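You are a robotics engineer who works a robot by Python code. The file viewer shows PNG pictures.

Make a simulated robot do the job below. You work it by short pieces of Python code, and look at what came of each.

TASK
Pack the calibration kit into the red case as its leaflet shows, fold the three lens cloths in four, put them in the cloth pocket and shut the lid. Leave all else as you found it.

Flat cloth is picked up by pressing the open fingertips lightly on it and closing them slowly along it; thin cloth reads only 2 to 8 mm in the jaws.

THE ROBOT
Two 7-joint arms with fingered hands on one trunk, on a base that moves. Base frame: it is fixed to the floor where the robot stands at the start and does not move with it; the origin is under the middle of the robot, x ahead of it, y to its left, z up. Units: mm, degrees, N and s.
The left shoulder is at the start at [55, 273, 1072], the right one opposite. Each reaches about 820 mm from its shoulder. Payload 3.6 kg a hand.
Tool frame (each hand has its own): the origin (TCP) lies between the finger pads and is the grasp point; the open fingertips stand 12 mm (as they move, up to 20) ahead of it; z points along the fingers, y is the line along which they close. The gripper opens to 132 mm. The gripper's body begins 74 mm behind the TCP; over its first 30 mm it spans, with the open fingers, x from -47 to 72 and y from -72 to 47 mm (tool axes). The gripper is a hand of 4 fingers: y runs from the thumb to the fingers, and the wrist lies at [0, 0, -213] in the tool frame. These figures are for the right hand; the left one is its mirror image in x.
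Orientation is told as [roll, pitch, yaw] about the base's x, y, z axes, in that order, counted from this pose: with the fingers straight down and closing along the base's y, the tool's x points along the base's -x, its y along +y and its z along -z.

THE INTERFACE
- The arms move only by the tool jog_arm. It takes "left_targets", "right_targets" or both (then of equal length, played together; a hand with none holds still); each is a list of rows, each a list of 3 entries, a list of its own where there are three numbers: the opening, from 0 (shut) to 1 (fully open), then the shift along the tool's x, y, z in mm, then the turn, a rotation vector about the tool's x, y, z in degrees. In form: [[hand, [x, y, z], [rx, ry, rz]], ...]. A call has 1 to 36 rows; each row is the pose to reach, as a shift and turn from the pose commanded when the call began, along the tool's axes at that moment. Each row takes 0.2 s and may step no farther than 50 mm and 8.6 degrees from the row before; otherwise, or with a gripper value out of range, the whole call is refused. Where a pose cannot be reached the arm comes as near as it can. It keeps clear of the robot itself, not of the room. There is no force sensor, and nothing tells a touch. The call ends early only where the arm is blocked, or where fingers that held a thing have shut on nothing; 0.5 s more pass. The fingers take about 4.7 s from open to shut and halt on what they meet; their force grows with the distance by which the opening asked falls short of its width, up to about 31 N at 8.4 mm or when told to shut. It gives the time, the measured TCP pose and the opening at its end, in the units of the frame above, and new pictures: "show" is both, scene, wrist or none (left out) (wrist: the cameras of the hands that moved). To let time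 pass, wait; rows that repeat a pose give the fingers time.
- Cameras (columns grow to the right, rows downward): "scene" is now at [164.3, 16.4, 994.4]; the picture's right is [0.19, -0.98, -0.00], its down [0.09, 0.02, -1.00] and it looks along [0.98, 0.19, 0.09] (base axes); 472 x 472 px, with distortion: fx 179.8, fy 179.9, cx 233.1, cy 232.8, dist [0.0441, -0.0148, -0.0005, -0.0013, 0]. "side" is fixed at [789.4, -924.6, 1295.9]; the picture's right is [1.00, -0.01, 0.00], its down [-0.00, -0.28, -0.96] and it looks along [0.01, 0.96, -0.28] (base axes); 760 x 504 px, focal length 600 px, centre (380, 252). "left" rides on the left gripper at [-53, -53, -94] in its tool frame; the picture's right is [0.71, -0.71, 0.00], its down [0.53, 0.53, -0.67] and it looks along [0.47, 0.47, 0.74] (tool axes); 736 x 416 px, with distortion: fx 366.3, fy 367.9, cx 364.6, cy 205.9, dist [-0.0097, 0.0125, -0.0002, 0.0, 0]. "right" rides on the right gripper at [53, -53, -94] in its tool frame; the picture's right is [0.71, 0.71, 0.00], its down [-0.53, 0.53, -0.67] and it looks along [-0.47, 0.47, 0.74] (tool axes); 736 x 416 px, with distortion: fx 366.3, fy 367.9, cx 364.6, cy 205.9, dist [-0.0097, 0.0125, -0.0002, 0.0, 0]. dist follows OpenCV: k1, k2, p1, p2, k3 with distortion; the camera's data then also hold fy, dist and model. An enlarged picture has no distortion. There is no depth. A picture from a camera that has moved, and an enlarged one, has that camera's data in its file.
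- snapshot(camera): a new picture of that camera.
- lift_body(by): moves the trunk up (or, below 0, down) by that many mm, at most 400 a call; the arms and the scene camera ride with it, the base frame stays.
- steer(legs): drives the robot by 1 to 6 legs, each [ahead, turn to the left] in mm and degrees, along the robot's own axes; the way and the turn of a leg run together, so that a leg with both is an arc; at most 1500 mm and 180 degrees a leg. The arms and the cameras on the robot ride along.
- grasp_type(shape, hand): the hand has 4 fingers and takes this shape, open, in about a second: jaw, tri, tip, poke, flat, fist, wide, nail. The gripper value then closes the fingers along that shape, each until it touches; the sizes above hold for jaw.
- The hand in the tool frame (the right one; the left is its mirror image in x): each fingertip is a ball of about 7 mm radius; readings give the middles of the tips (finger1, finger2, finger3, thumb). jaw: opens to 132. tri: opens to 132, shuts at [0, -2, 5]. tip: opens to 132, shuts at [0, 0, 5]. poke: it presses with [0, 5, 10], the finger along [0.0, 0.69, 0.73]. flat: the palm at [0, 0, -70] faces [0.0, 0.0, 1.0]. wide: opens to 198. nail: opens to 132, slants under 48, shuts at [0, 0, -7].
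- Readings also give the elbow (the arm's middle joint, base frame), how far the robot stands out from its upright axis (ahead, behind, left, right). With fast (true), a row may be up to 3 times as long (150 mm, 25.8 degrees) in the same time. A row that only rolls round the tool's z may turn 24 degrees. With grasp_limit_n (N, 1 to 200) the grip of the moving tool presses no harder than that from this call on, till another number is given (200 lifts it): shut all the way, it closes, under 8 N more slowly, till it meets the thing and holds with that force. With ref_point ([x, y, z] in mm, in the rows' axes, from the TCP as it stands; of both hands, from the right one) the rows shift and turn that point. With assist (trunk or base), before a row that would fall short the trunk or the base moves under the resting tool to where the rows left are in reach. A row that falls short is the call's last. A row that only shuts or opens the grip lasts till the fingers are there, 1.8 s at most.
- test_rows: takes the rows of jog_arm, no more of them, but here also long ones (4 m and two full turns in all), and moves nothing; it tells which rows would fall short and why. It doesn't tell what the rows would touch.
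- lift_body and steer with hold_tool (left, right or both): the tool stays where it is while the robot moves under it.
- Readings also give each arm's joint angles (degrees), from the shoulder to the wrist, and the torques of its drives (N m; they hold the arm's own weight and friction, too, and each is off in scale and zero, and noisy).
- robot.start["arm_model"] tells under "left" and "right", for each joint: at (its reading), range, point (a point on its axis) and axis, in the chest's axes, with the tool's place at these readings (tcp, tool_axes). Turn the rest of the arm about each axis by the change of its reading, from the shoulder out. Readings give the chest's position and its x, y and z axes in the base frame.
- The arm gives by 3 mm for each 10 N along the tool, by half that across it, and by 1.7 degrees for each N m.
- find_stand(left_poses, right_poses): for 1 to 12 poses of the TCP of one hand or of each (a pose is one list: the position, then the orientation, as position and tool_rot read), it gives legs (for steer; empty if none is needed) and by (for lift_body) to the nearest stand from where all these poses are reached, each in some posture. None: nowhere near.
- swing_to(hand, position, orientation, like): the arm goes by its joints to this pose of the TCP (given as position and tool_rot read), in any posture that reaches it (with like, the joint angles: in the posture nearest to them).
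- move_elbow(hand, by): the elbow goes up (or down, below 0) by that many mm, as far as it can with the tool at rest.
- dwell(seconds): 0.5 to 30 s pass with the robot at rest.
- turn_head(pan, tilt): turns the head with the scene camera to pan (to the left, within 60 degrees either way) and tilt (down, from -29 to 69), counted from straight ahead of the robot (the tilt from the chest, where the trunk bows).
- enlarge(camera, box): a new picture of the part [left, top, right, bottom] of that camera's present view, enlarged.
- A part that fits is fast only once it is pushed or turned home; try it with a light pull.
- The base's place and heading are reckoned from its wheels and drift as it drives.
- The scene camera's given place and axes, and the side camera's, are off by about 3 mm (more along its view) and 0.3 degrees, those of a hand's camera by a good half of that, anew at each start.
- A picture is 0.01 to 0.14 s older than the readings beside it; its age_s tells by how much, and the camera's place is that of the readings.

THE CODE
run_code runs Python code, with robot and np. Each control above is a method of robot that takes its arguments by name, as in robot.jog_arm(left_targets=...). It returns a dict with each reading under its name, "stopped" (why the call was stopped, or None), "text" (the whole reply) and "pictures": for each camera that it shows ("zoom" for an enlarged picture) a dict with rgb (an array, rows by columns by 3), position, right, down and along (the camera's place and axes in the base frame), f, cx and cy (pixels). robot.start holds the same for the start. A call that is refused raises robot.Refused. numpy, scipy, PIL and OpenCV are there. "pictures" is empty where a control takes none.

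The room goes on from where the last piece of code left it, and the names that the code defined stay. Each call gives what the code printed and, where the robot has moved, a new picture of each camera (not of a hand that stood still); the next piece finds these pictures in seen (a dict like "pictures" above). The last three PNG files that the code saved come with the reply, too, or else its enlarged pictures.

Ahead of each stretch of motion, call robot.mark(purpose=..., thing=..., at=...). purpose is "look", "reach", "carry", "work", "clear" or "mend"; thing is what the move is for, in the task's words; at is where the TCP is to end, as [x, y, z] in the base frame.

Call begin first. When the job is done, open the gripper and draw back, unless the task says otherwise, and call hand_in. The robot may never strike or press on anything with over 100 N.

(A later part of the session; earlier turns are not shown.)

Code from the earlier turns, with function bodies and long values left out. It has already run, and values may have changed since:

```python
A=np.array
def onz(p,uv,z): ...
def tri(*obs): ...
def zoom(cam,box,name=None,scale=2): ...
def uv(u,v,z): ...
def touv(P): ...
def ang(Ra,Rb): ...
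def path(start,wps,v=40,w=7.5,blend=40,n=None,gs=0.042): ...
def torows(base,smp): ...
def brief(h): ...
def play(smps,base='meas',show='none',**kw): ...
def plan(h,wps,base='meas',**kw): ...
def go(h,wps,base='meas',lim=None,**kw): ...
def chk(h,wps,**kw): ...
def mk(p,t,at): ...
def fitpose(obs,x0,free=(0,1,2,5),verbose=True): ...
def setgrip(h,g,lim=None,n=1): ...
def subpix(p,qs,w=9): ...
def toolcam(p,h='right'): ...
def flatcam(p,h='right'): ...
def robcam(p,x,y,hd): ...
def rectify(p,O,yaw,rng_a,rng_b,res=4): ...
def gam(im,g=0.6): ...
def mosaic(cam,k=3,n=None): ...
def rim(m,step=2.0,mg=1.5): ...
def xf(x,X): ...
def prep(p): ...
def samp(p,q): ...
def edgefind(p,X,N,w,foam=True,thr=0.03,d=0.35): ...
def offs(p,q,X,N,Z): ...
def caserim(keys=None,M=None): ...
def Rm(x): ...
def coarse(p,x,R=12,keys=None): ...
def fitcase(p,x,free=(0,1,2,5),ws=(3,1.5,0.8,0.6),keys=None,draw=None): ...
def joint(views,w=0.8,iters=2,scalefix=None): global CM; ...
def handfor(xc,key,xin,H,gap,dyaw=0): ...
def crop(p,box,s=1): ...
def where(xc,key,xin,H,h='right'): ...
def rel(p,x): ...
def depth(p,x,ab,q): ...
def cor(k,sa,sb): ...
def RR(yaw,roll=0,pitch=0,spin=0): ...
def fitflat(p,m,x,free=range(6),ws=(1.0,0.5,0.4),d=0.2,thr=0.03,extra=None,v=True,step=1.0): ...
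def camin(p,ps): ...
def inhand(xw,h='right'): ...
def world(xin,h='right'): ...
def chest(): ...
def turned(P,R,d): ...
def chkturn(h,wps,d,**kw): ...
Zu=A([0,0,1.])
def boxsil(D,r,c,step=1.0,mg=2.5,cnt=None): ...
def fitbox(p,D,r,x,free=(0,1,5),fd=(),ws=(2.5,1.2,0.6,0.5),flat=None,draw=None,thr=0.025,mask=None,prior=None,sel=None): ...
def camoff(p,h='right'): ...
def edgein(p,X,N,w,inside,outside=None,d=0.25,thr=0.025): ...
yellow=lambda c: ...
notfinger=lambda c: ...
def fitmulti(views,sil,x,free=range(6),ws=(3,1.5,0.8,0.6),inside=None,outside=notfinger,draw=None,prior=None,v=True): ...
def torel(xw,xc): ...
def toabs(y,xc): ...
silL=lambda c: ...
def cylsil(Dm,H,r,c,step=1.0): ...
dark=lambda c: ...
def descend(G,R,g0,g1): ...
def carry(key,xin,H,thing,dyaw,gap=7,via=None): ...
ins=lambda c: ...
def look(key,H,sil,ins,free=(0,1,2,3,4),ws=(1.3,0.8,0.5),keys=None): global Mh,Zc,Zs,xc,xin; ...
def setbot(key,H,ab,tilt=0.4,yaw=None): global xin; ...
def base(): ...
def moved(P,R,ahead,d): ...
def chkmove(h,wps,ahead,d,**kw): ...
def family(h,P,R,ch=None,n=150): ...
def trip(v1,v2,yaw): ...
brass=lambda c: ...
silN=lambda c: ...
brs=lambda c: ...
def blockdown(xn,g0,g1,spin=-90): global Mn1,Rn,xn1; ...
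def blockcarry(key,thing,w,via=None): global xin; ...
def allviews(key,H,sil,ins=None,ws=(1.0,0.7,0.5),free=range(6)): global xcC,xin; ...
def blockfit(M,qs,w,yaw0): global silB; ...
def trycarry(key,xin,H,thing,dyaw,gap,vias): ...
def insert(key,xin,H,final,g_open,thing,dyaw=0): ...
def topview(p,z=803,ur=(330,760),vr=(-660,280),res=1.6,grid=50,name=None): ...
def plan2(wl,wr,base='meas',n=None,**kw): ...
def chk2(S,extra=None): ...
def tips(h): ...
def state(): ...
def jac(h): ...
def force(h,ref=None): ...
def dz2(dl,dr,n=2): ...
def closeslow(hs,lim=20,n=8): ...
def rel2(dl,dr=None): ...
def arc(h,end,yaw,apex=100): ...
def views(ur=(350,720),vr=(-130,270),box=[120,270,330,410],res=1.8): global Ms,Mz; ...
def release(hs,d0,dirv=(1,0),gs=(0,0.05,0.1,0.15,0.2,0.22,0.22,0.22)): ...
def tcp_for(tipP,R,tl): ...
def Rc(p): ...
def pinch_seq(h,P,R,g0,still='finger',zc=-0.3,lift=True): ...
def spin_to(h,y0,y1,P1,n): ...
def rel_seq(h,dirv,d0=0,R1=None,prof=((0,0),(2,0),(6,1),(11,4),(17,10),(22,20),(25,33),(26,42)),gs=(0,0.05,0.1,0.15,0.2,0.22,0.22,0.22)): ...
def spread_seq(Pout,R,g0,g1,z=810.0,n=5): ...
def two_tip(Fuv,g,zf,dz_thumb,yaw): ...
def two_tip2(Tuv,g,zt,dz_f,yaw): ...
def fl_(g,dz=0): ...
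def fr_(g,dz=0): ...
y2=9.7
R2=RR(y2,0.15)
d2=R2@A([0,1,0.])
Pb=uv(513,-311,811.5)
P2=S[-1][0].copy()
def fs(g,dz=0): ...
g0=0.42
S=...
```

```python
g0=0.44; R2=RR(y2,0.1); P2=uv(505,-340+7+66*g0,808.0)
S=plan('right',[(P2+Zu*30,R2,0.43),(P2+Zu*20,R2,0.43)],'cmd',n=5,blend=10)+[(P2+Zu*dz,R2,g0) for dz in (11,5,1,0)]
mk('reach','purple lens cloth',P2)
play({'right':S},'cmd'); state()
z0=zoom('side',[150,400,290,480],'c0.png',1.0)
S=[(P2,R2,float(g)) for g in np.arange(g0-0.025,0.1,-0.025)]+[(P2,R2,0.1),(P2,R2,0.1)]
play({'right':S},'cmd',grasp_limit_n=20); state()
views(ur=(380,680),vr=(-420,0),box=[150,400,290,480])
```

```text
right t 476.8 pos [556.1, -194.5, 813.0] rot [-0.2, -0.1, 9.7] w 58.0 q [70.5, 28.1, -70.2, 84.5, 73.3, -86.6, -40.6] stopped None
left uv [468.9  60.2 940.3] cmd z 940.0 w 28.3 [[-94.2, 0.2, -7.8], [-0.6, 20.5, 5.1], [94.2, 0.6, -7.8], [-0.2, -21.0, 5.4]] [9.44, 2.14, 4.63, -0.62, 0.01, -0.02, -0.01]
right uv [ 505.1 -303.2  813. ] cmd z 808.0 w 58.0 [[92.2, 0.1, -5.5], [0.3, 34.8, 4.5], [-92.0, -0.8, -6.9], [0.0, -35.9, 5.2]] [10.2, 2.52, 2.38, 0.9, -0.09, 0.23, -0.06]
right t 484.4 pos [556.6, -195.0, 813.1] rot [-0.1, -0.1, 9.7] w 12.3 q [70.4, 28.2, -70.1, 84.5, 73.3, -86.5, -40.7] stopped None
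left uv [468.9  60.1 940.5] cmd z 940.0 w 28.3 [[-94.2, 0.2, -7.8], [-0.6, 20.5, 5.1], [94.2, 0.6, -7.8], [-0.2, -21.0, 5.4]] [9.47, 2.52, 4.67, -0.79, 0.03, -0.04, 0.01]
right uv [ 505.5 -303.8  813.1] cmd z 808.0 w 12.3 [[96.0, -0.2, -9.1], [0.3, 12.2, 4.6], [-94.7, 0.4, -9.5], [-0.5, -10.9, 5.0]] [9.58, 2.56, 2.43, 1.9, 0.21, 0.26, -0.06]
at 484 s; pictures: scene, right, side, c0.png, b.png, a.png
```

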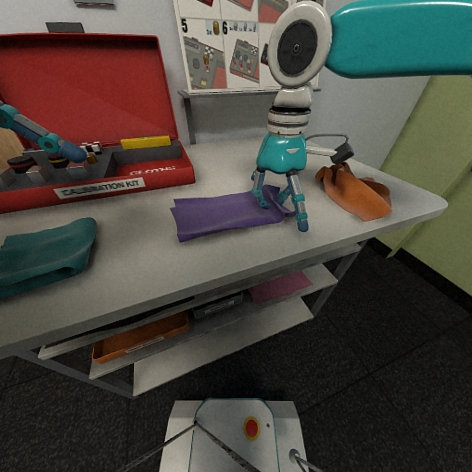

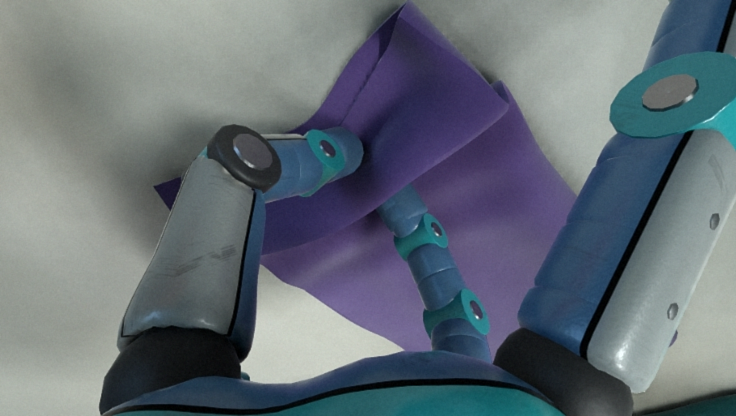

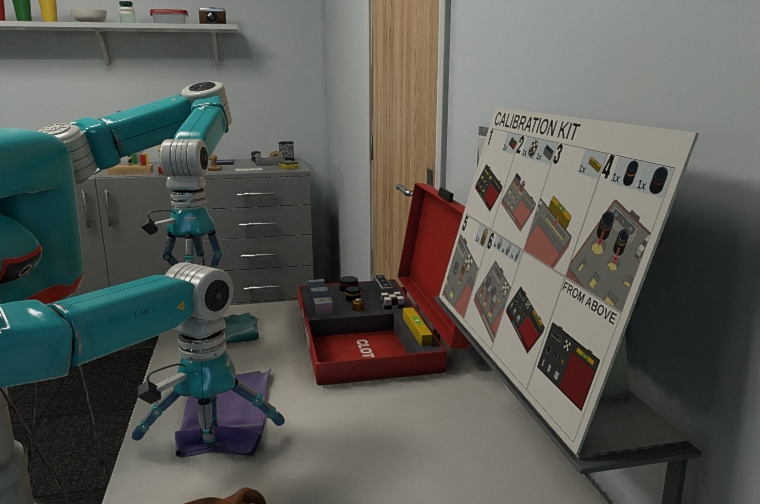

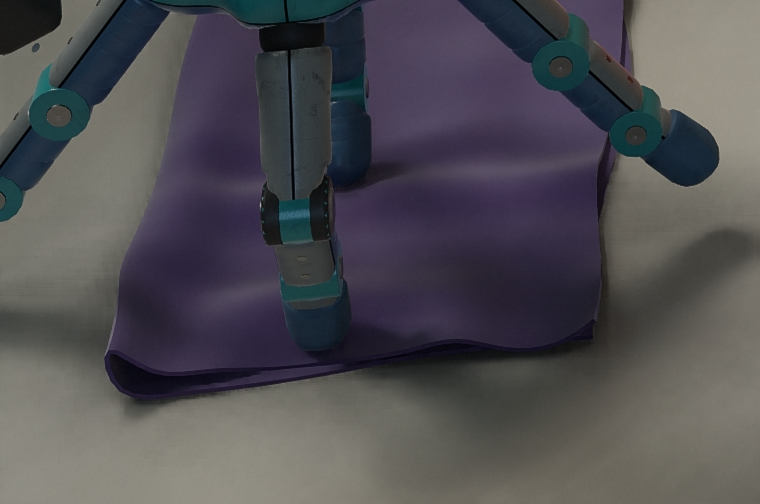

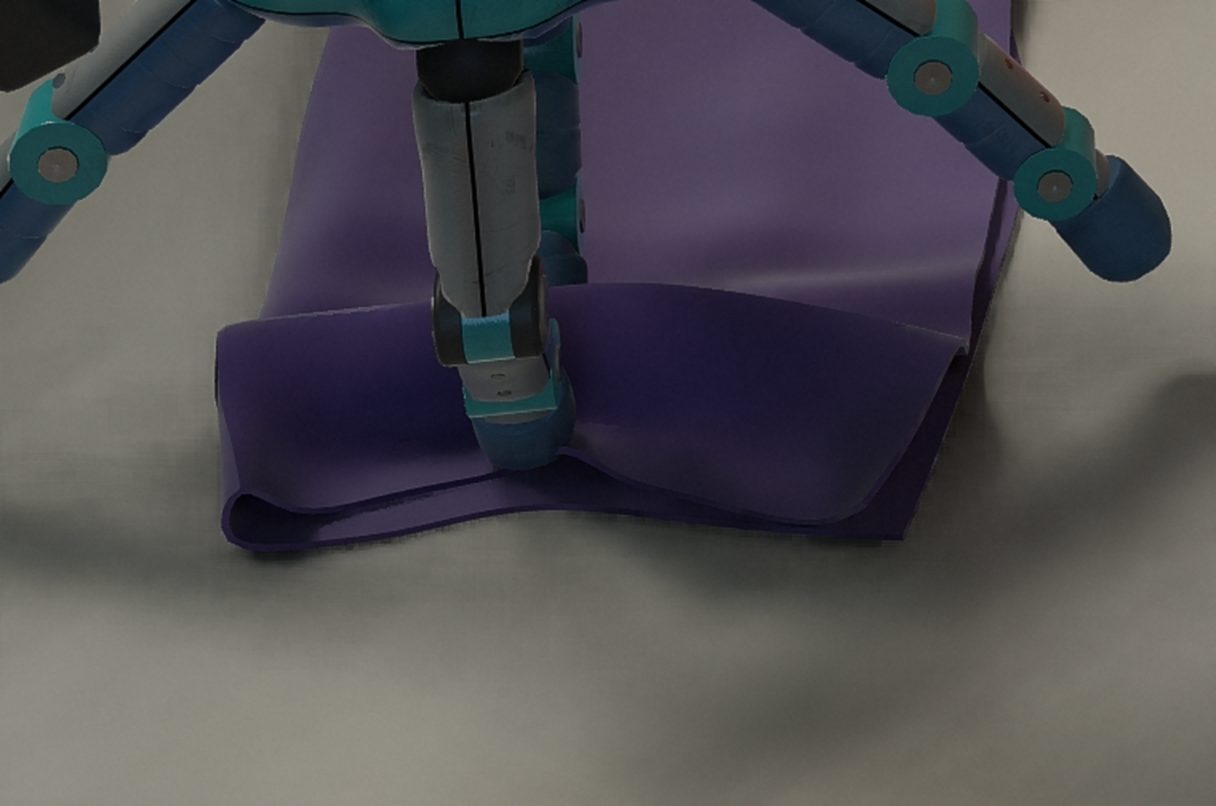

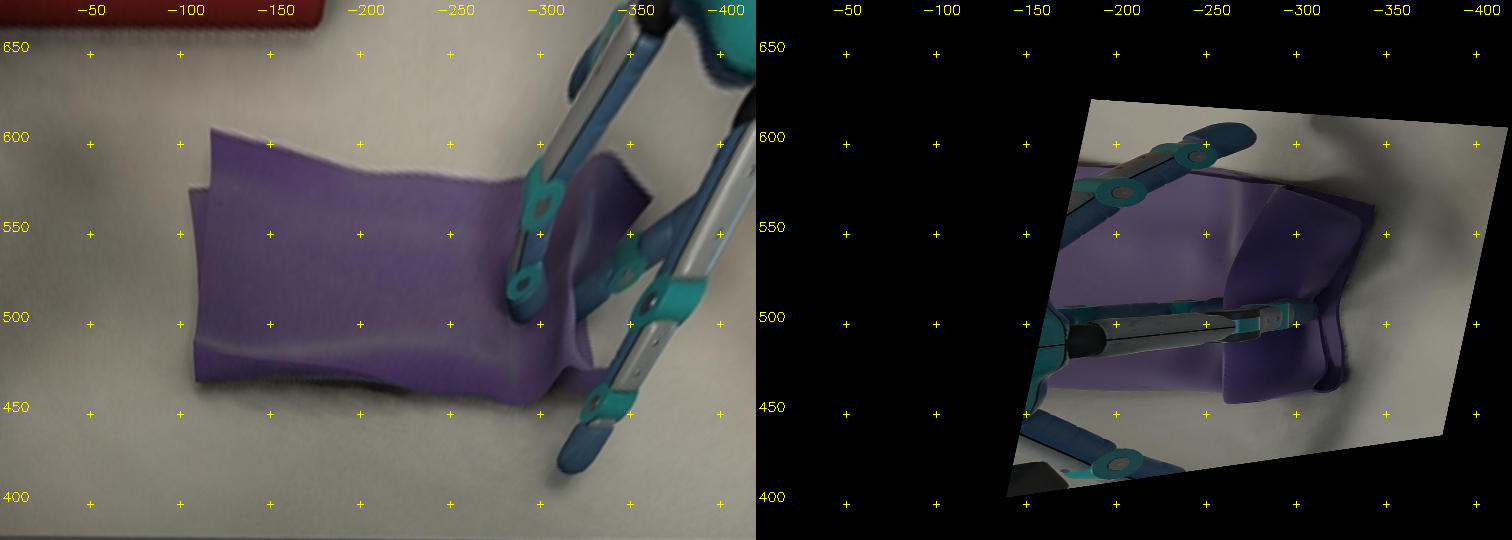

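```python
mk('work','purple lens cloth',P2+Zu*42)
S=[(P2+Zu*0.5,R2,0.05),(P2+Zu*1,R2,0.0),(P2+Zu*3,R2,0.0),(P2+Zu*10,R2,0.0),(P2+Zu*24,R2,0.0),(P2+Zu*36,R2,0.0),(P2+Zu*42,R2,0.0)]
play({'right':S},'cmd',grasp_limit_n=20); state()
views(ur=(380,680),vr=(-420,0),box=[120,360,300,490])
```

```text
right t 486.5 pos [555.5, -194.8, 849.7] rot [0.1, 0.2, 9.7] w 10.9 q [73.0, 29.7, -67.7, 87.2, 76.2, -90.1, -39.5] stopped None
left uv [469.4  59.9 940.1] cmd z 940.0 w 28.3 [[-94.2, 0.2, -7.8], [-0.6, 20.5, 5.1], [94.2, 0.6, -7.8], [-0.2, -21.0, 5.4]] [9.33, 2.28, 4.71, -0.63, 0.02, -0.05, 0.01]
right uv [ 504.5 -303.4  849.7] cmd z 850.0 w 10.9 [[75.5, 0.5, 4.0], [0.1, 7.6, 2.6], [-75.4, -0.1, 4.4], [-0.3, -5.9, 1.6]] [14.39, 4.88, 5.99, 1.79, -0.02, -0.26, -0.06]
at 487 s; pictures: scene, right, side, b.png, a.png
```

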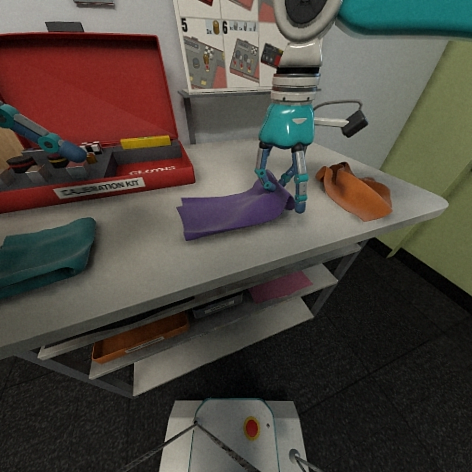

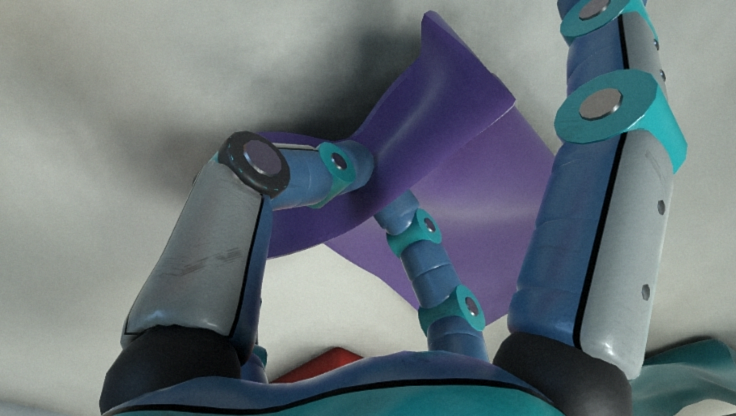

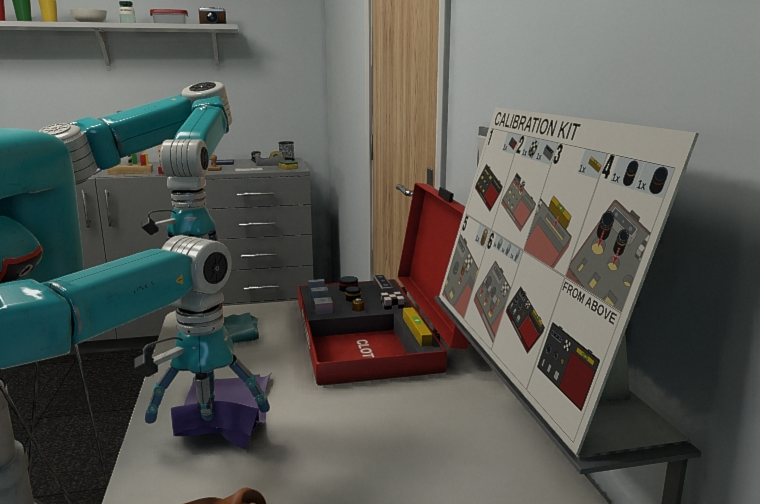

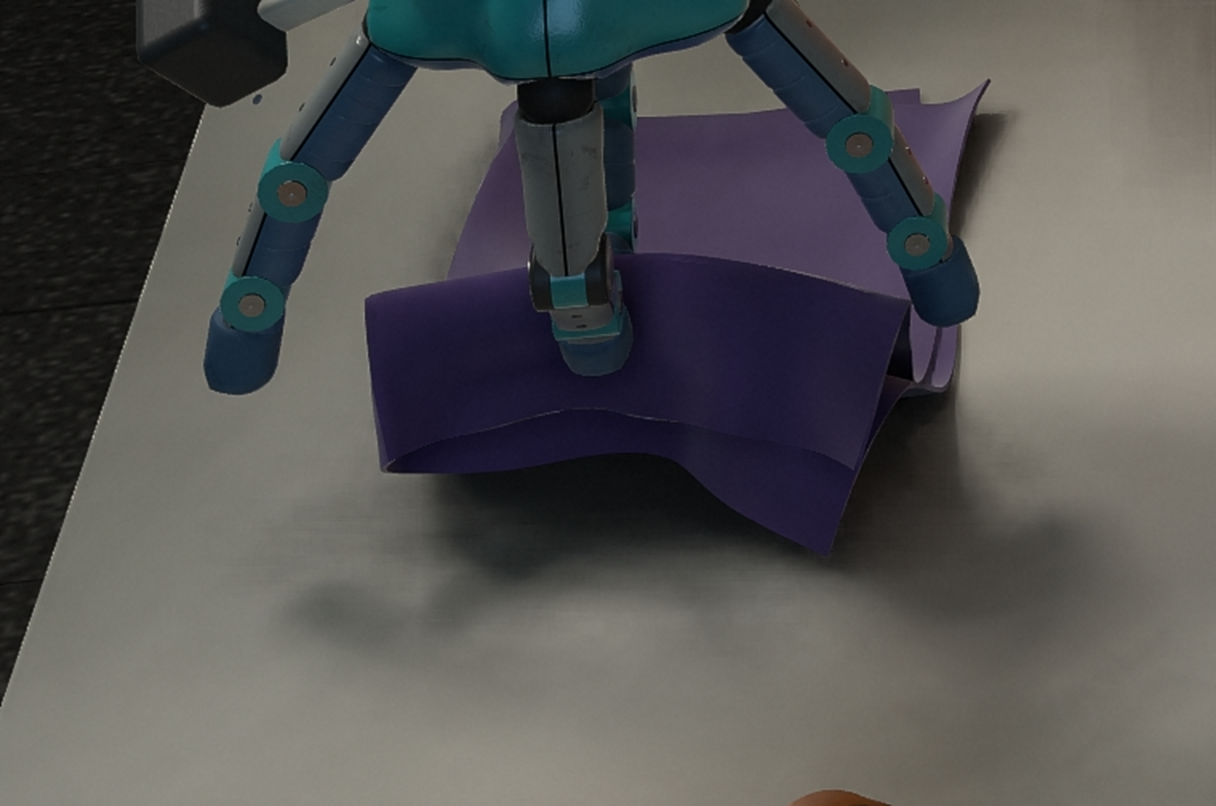

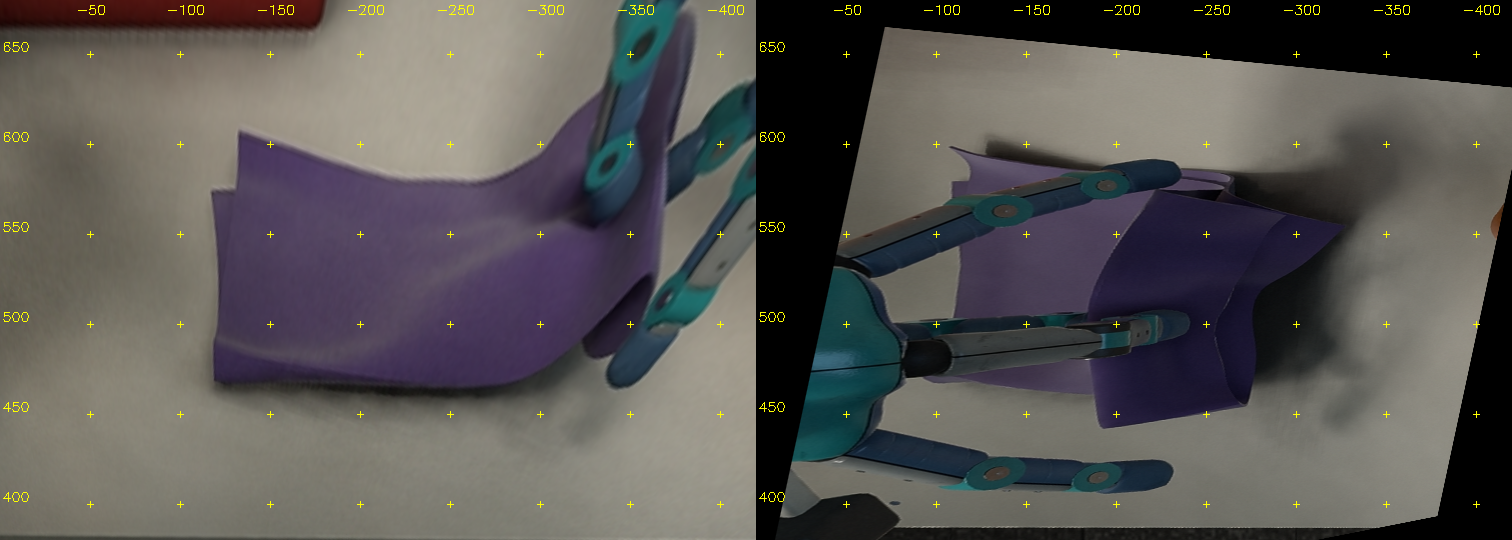

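```python
R3=RR(7.0,0)
w=[(uv(506,-287,872),None,0),(uv(508,-262,883),None,0),(uv(510,-232,885),None,0),(uv(513,-202,876),R3,0),(uv(514.5,-181,860),R3,0),(uv(515,-170,846),R3,0)]
mk('work','purple lens cloth',w[-1][0])
go('right',w,base='cmd',v=20,blend=20); state()
views(ur=(380,680),vr=(-420,0),box=[140,330,300,460])
```

```text
right t 489.5 pos [538.4, -62.2, 846.4] rot [0.0, 0.1, 7.0] w 10.6 q [78.6, 10.0, -70.3, 75.1, 74.6, -89.8, -28.1] stopped None
left uv [469.5  59.8 939.9] cmd z 940.0 w 28.3 [[-94.2, 0.2, -7.8], [-0.6, 20.5, 5.1], [94.2, 0.6, -7.8], [-0.2, -21.0, 5.4]] [9.64, 2.49, 4.62, -0.8, 0.08, -0.01, 0.01]
right uv [ 514.6 -170.1  846.4] cmd z 846.0 w 10.6 [[75.5, 0.5, 4.0], [0.1, 7.6, 2.6], [-75.4, -0.1, 4.4], [-0.3, -5.9, 1.6]] [12.8, 2.93, 5.38, 1.39, -0.13, -0.1, -0.13]
at 490 s; pictures: scene, right, side, b.png, a.png
```

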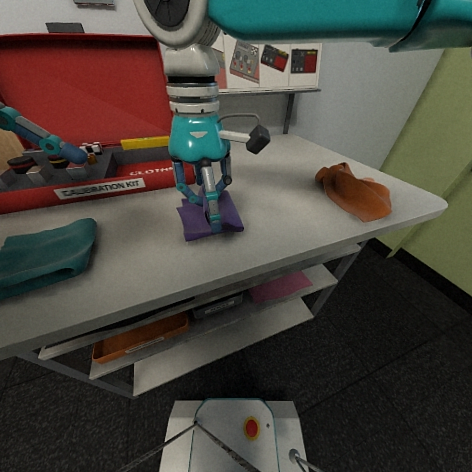

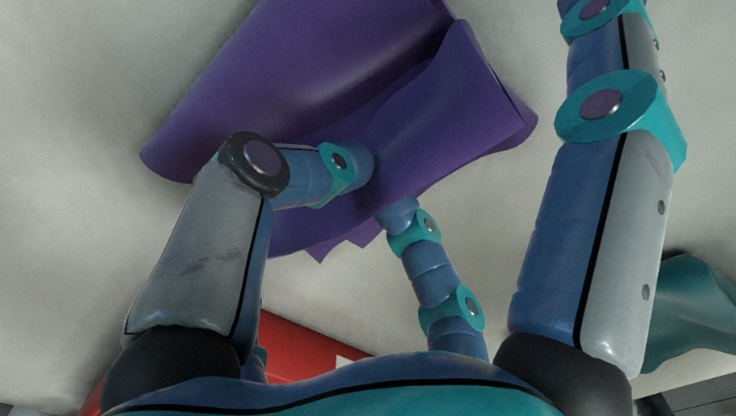

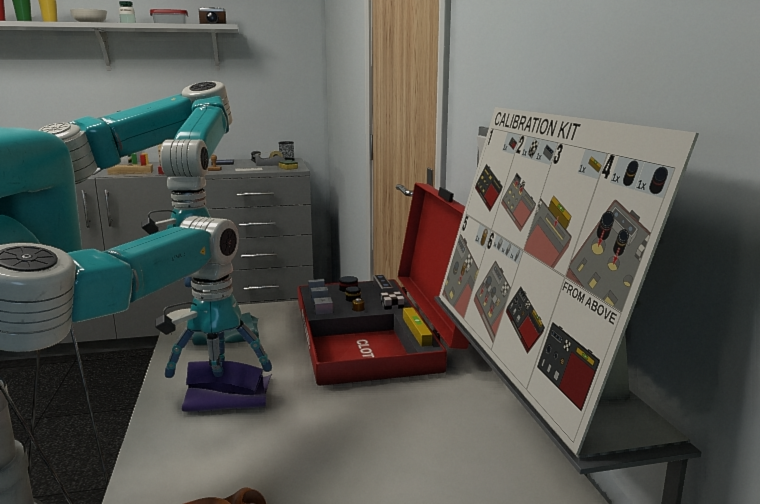

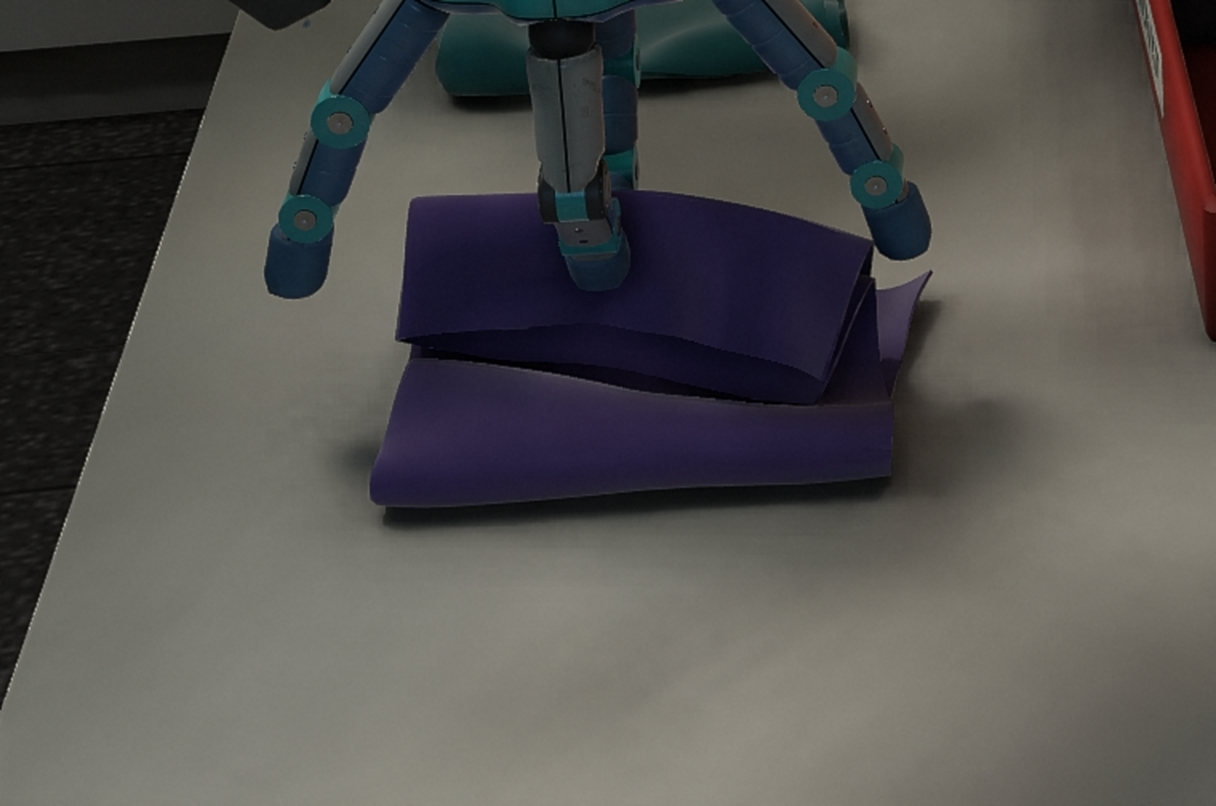

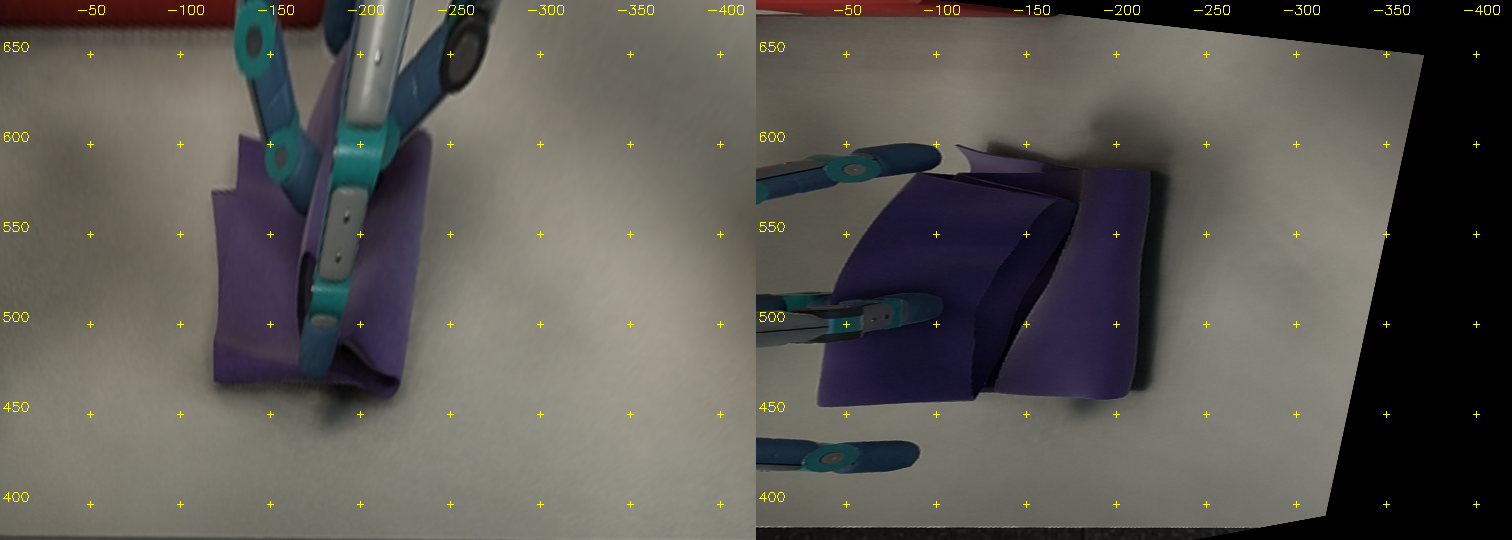

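```python
w=[(uv(514,-185,835),R3,0)]
go('right',w,base='cmd',n=4); state()
views(ur=(380,680),vr=(-420,0),box=[140,330,300,460])
```

```text
right t 491.1 pos [540.9, -76.7, 835.1] rot [0.0, 0.1, 7.0] w 10.6 q [77.0, 11.8, -70.9, 76.2, 73.9, -88.9, -29.1] stopped None
left uv [469.4  59.9 940.1] cmd z 940.0 w 28.3 [[-94.2, 0.2, -7.8], [-0.6, 20.5, 5.1], [94.2, 0.6, -7.8], [-0.2, -21.0, 5.4]] [9.5, 2.75, 4.72, -0.74, 0.02, 0.0, -0.01]
right uv [ 514.1 -184.8  835.1] cmd z 835.0 w 10.6 [[75.5, 0.5, 4.0], [0.1, 7.6, 2.6], [-75.4, -0.1, 4.4], [-0.3, -5.9, 1.6]] [13.82, 3.38, 5.17, 1.92, 0.02, -0.25, -0.05]
at 492 s; pictures: scene, right, side, b.png, a.png
```

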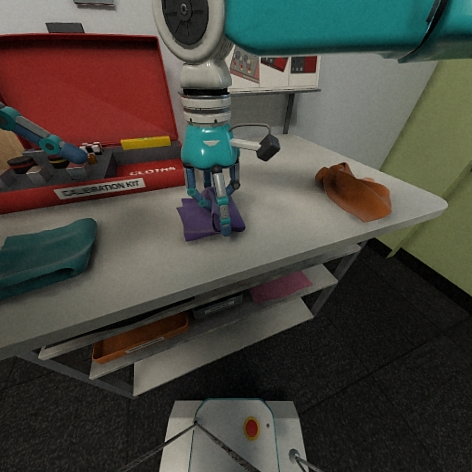

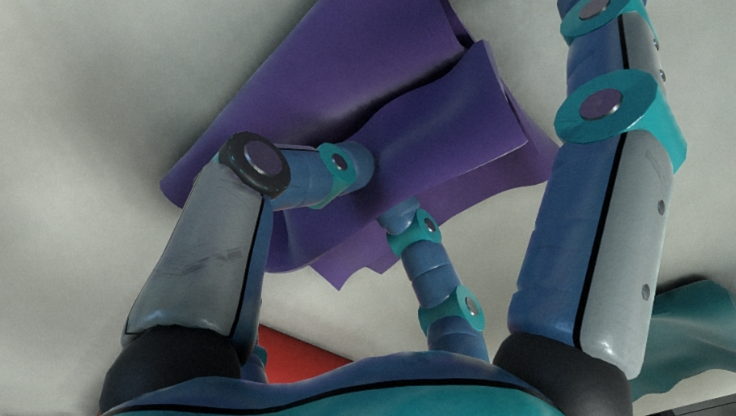

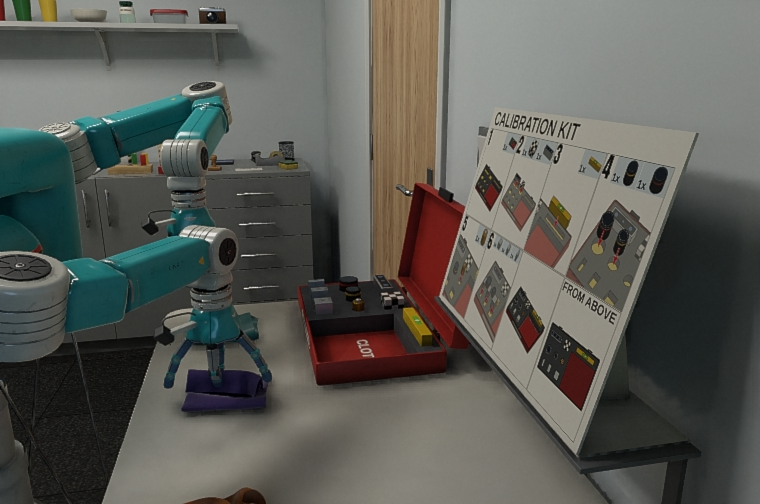

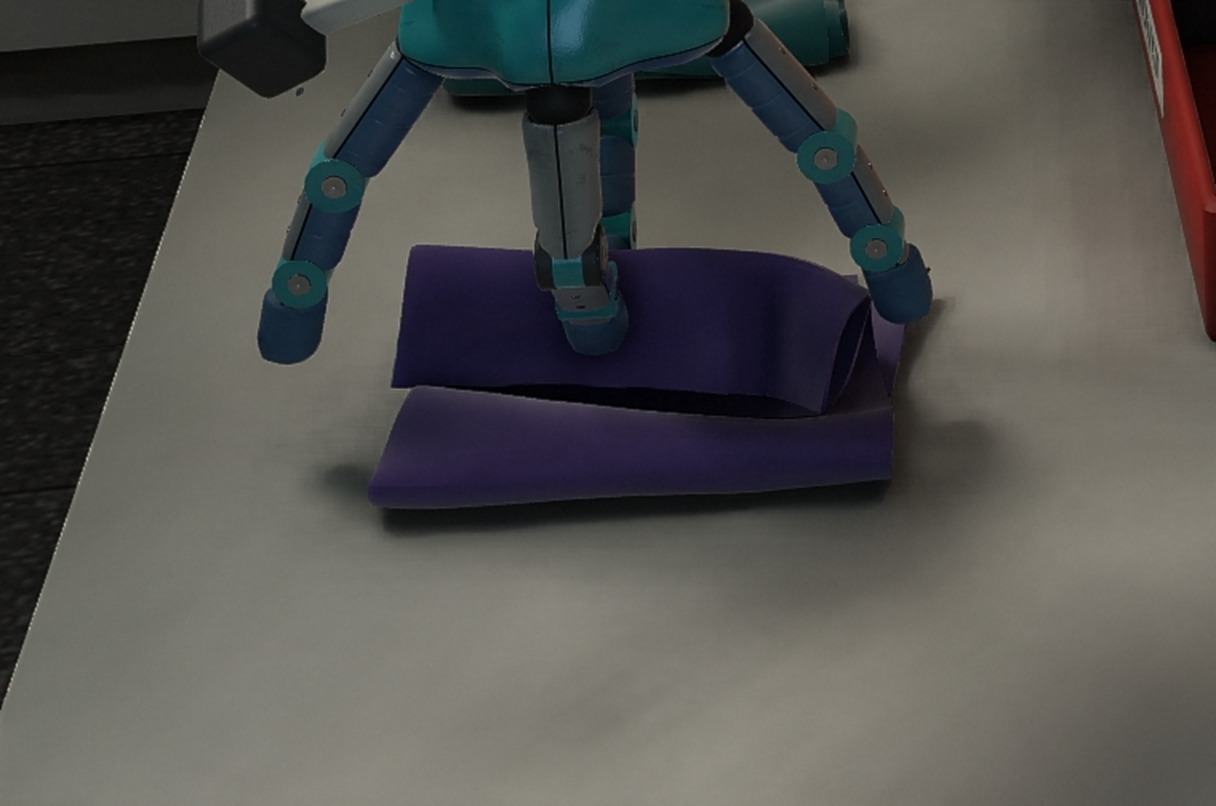

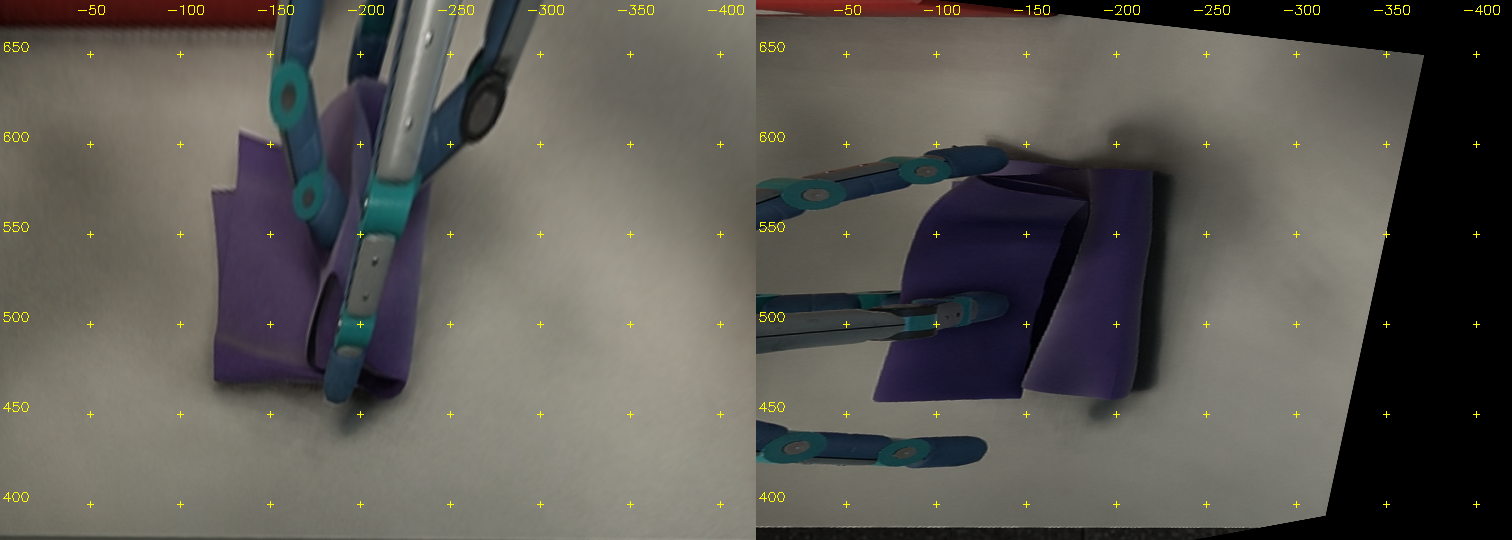

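```python
z=zoom('scene',[170,175,260,250],'a.png',2); print(touv(A(z['position'])))
```

```text
[ 243.58 -115.29 1014.  ]
at 493 s; pictures: a.png
```

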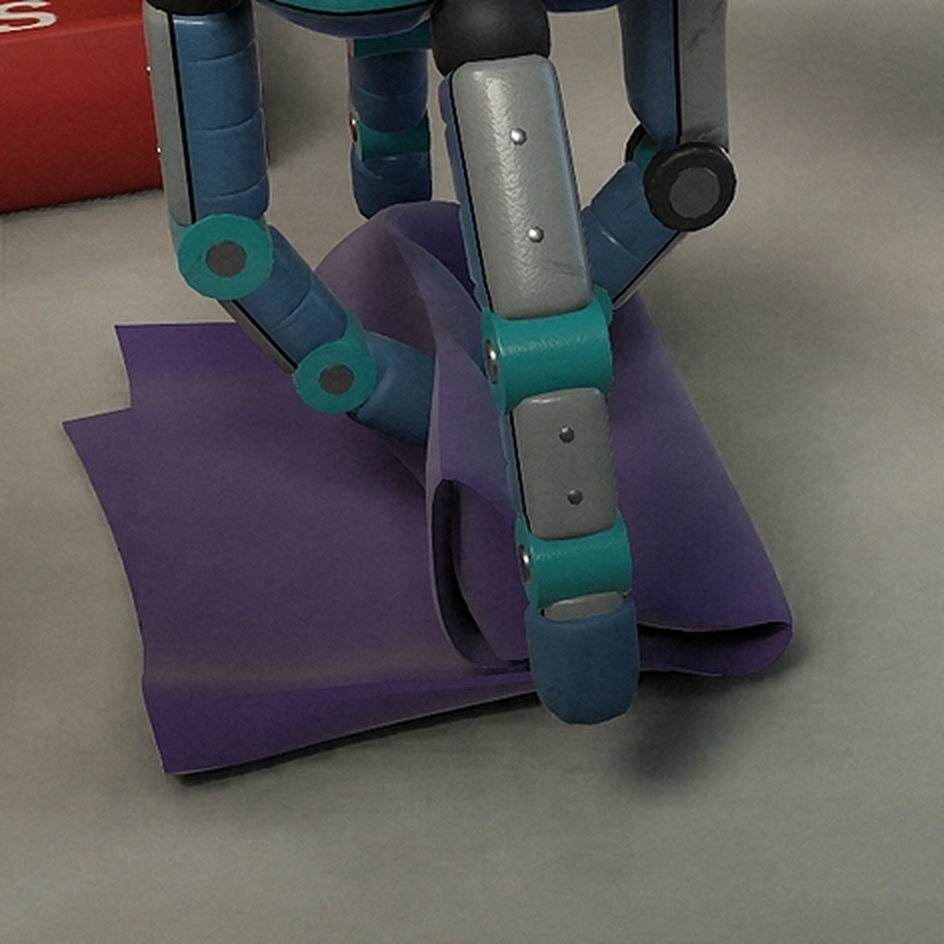

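```python
def onu(p,px,u):
    a=touv(onz(p,px,800)); b=touv(A(p['position'],float)); t=(u-b[0])/(a[0]-b[0]); return b+t*(a-b)
zz=zoom('scene',[170,175,260,250],'c0.png',2)
pts=[(445,480),(435,560),(445,640),(480,668),(530,665),(640,625),(720,630),(788,625),(780,660),(745,678),(640,675),(530,690),(350,735),(165,772)]
Q=[onu(zz,p_,463) for p_ in pts]
for p_,q in zip(pts,Q): print(p_,q.round(1))
Zs=zoom('side',[140,330,300,460],'c1.png',1.6)
print(touv(tri([(zz,(445,480)),(Zs,(412,246))]) if False else A([0,0,0.])))
```

```text
(445, 480) [ 463.  -166.3  852. ]
(435, 560) [ 463.  -163.7  838. ]
(445, 640) [ 463.  -163.9  822.2]
(480, 668) [ 463.  -169.1  814.7]
(530, 665) [ 463.  -177.3  812.8]
(640, 625) [ 463.  -196.1  815.4]
(720, 630) [ 463.  -210.2  810. ]
(788, 625) [ 463.  -222.7  807.3]
(780, 660) [ 463.  -221.6  799.8]
(745, 678) [ 463.  -215.1  797.8]
(640, 675) [ 463.  -196.1  804.6]
(530, 690) [ 463.  -177.1  807.4]
(350, 735) [ 463.  -147.3  807.6]
(165, 772) [ 463.  -118.5  809.6]
[0. 0. 0.]
at 493 s; pictures: c0.png, c1.png
```

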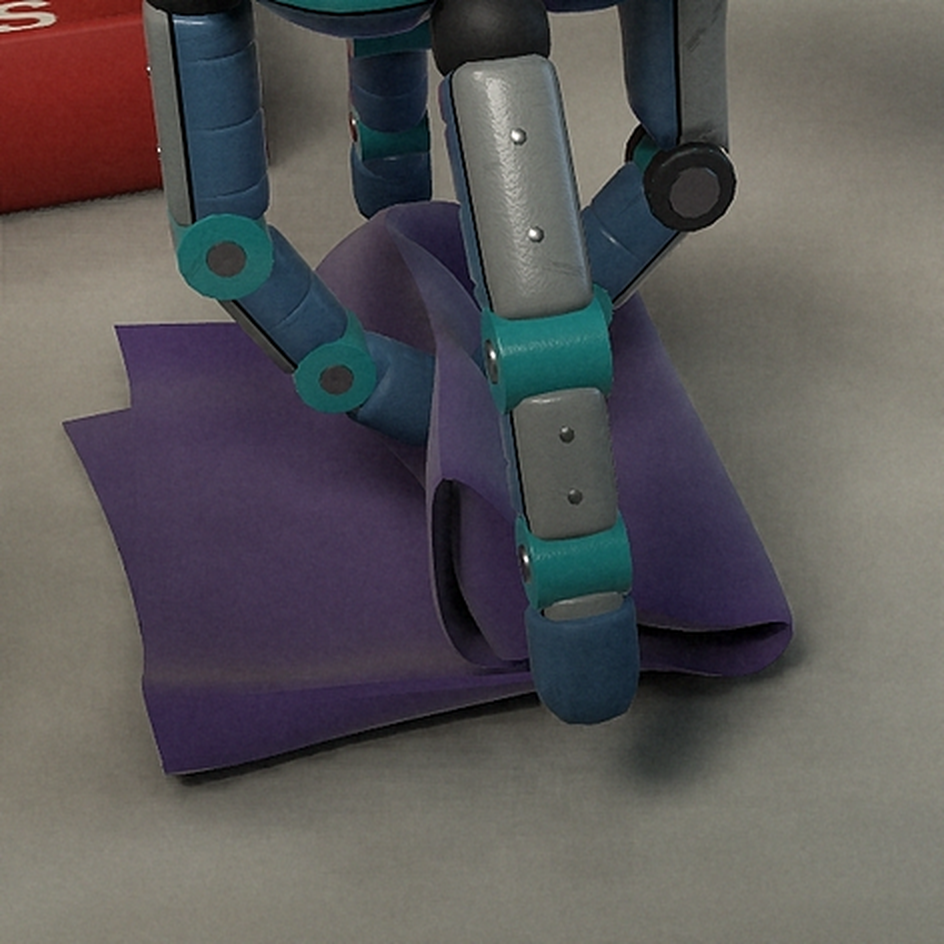

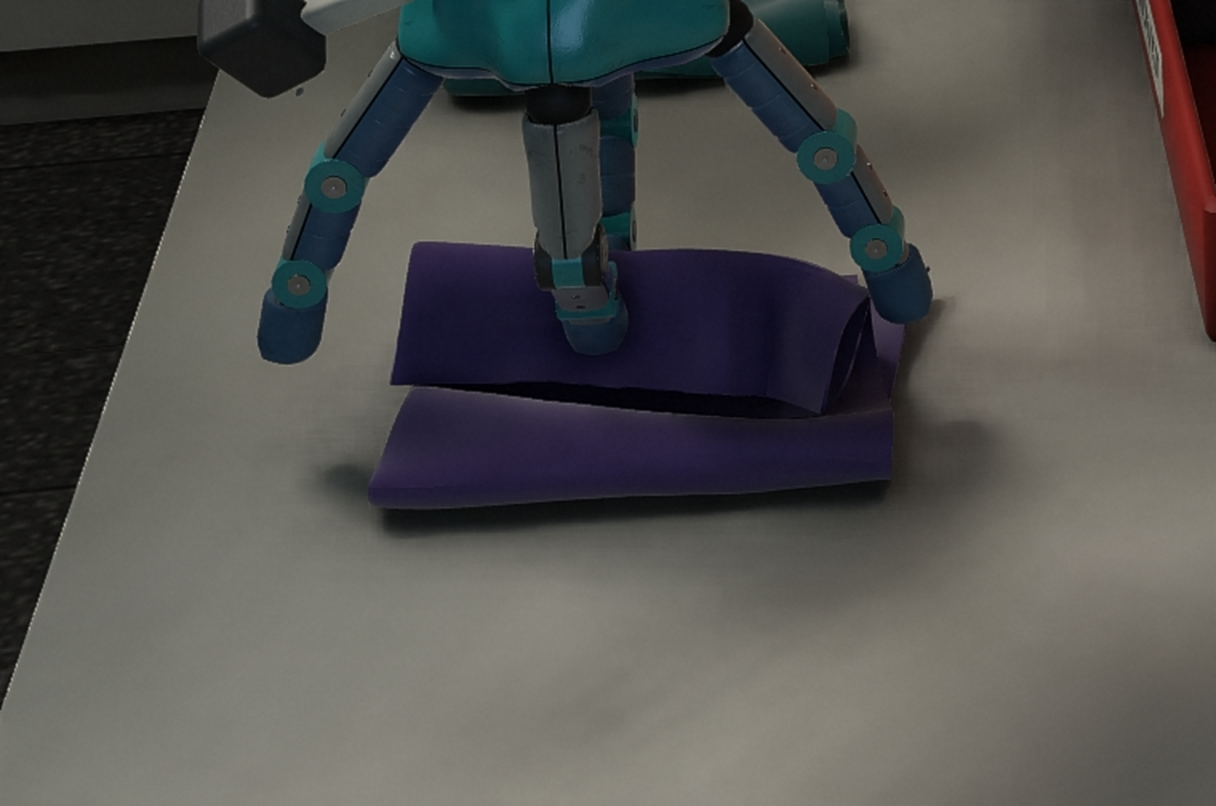

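```python
w=[(uv(513,-196,860),RR(7.7,0),0),(uv(511,-222,874),None,0),(uv(508,-256,868),RR(9.7,0),0),(uv(506,-284,850),None,0)]
mk('mend','purple lens cloth',w[-1][0])
go('right',w,base='cmd',v=22,blend=20); state()
views(ur=(380,680),vr=(-420,0),box=[120,340,300,480])
```

```text
right t 495.0 pos [552.9, -175.5, 850.2] rot [0.0, 0.0, 9.5] w 10.1 q [73.6, 27.1, -68.1, 86.4, 75.6, -90.3, -37.4] stopped None
left uv [469.4  59.9 940. ] cmd z 940.0 w 28.3 [[-94.2, 0.2, -7.8], [-0.6, 20.5, 5.1], [94.2, 0.6, -7.8], [-0.2, -21.0, 5.4]] [9.65, 2.29, 4.87, -0.55, 0.0, -0.05, 0.02]
right uv [ 505.8 -284.   850.2] cmd z 850.0 w 10.1 [[75.5, 0.5, 4.0], [0.1, 7.6, 2.6], [-75.4, -0.1, 4.4], [0.2, -5.4, 2.1]] [13.68, 3.68, 5.35, 1.5, -0.05, -0.16, -0.05]
at 495 s; pictures: scene, right, side, b.png, a.png
```

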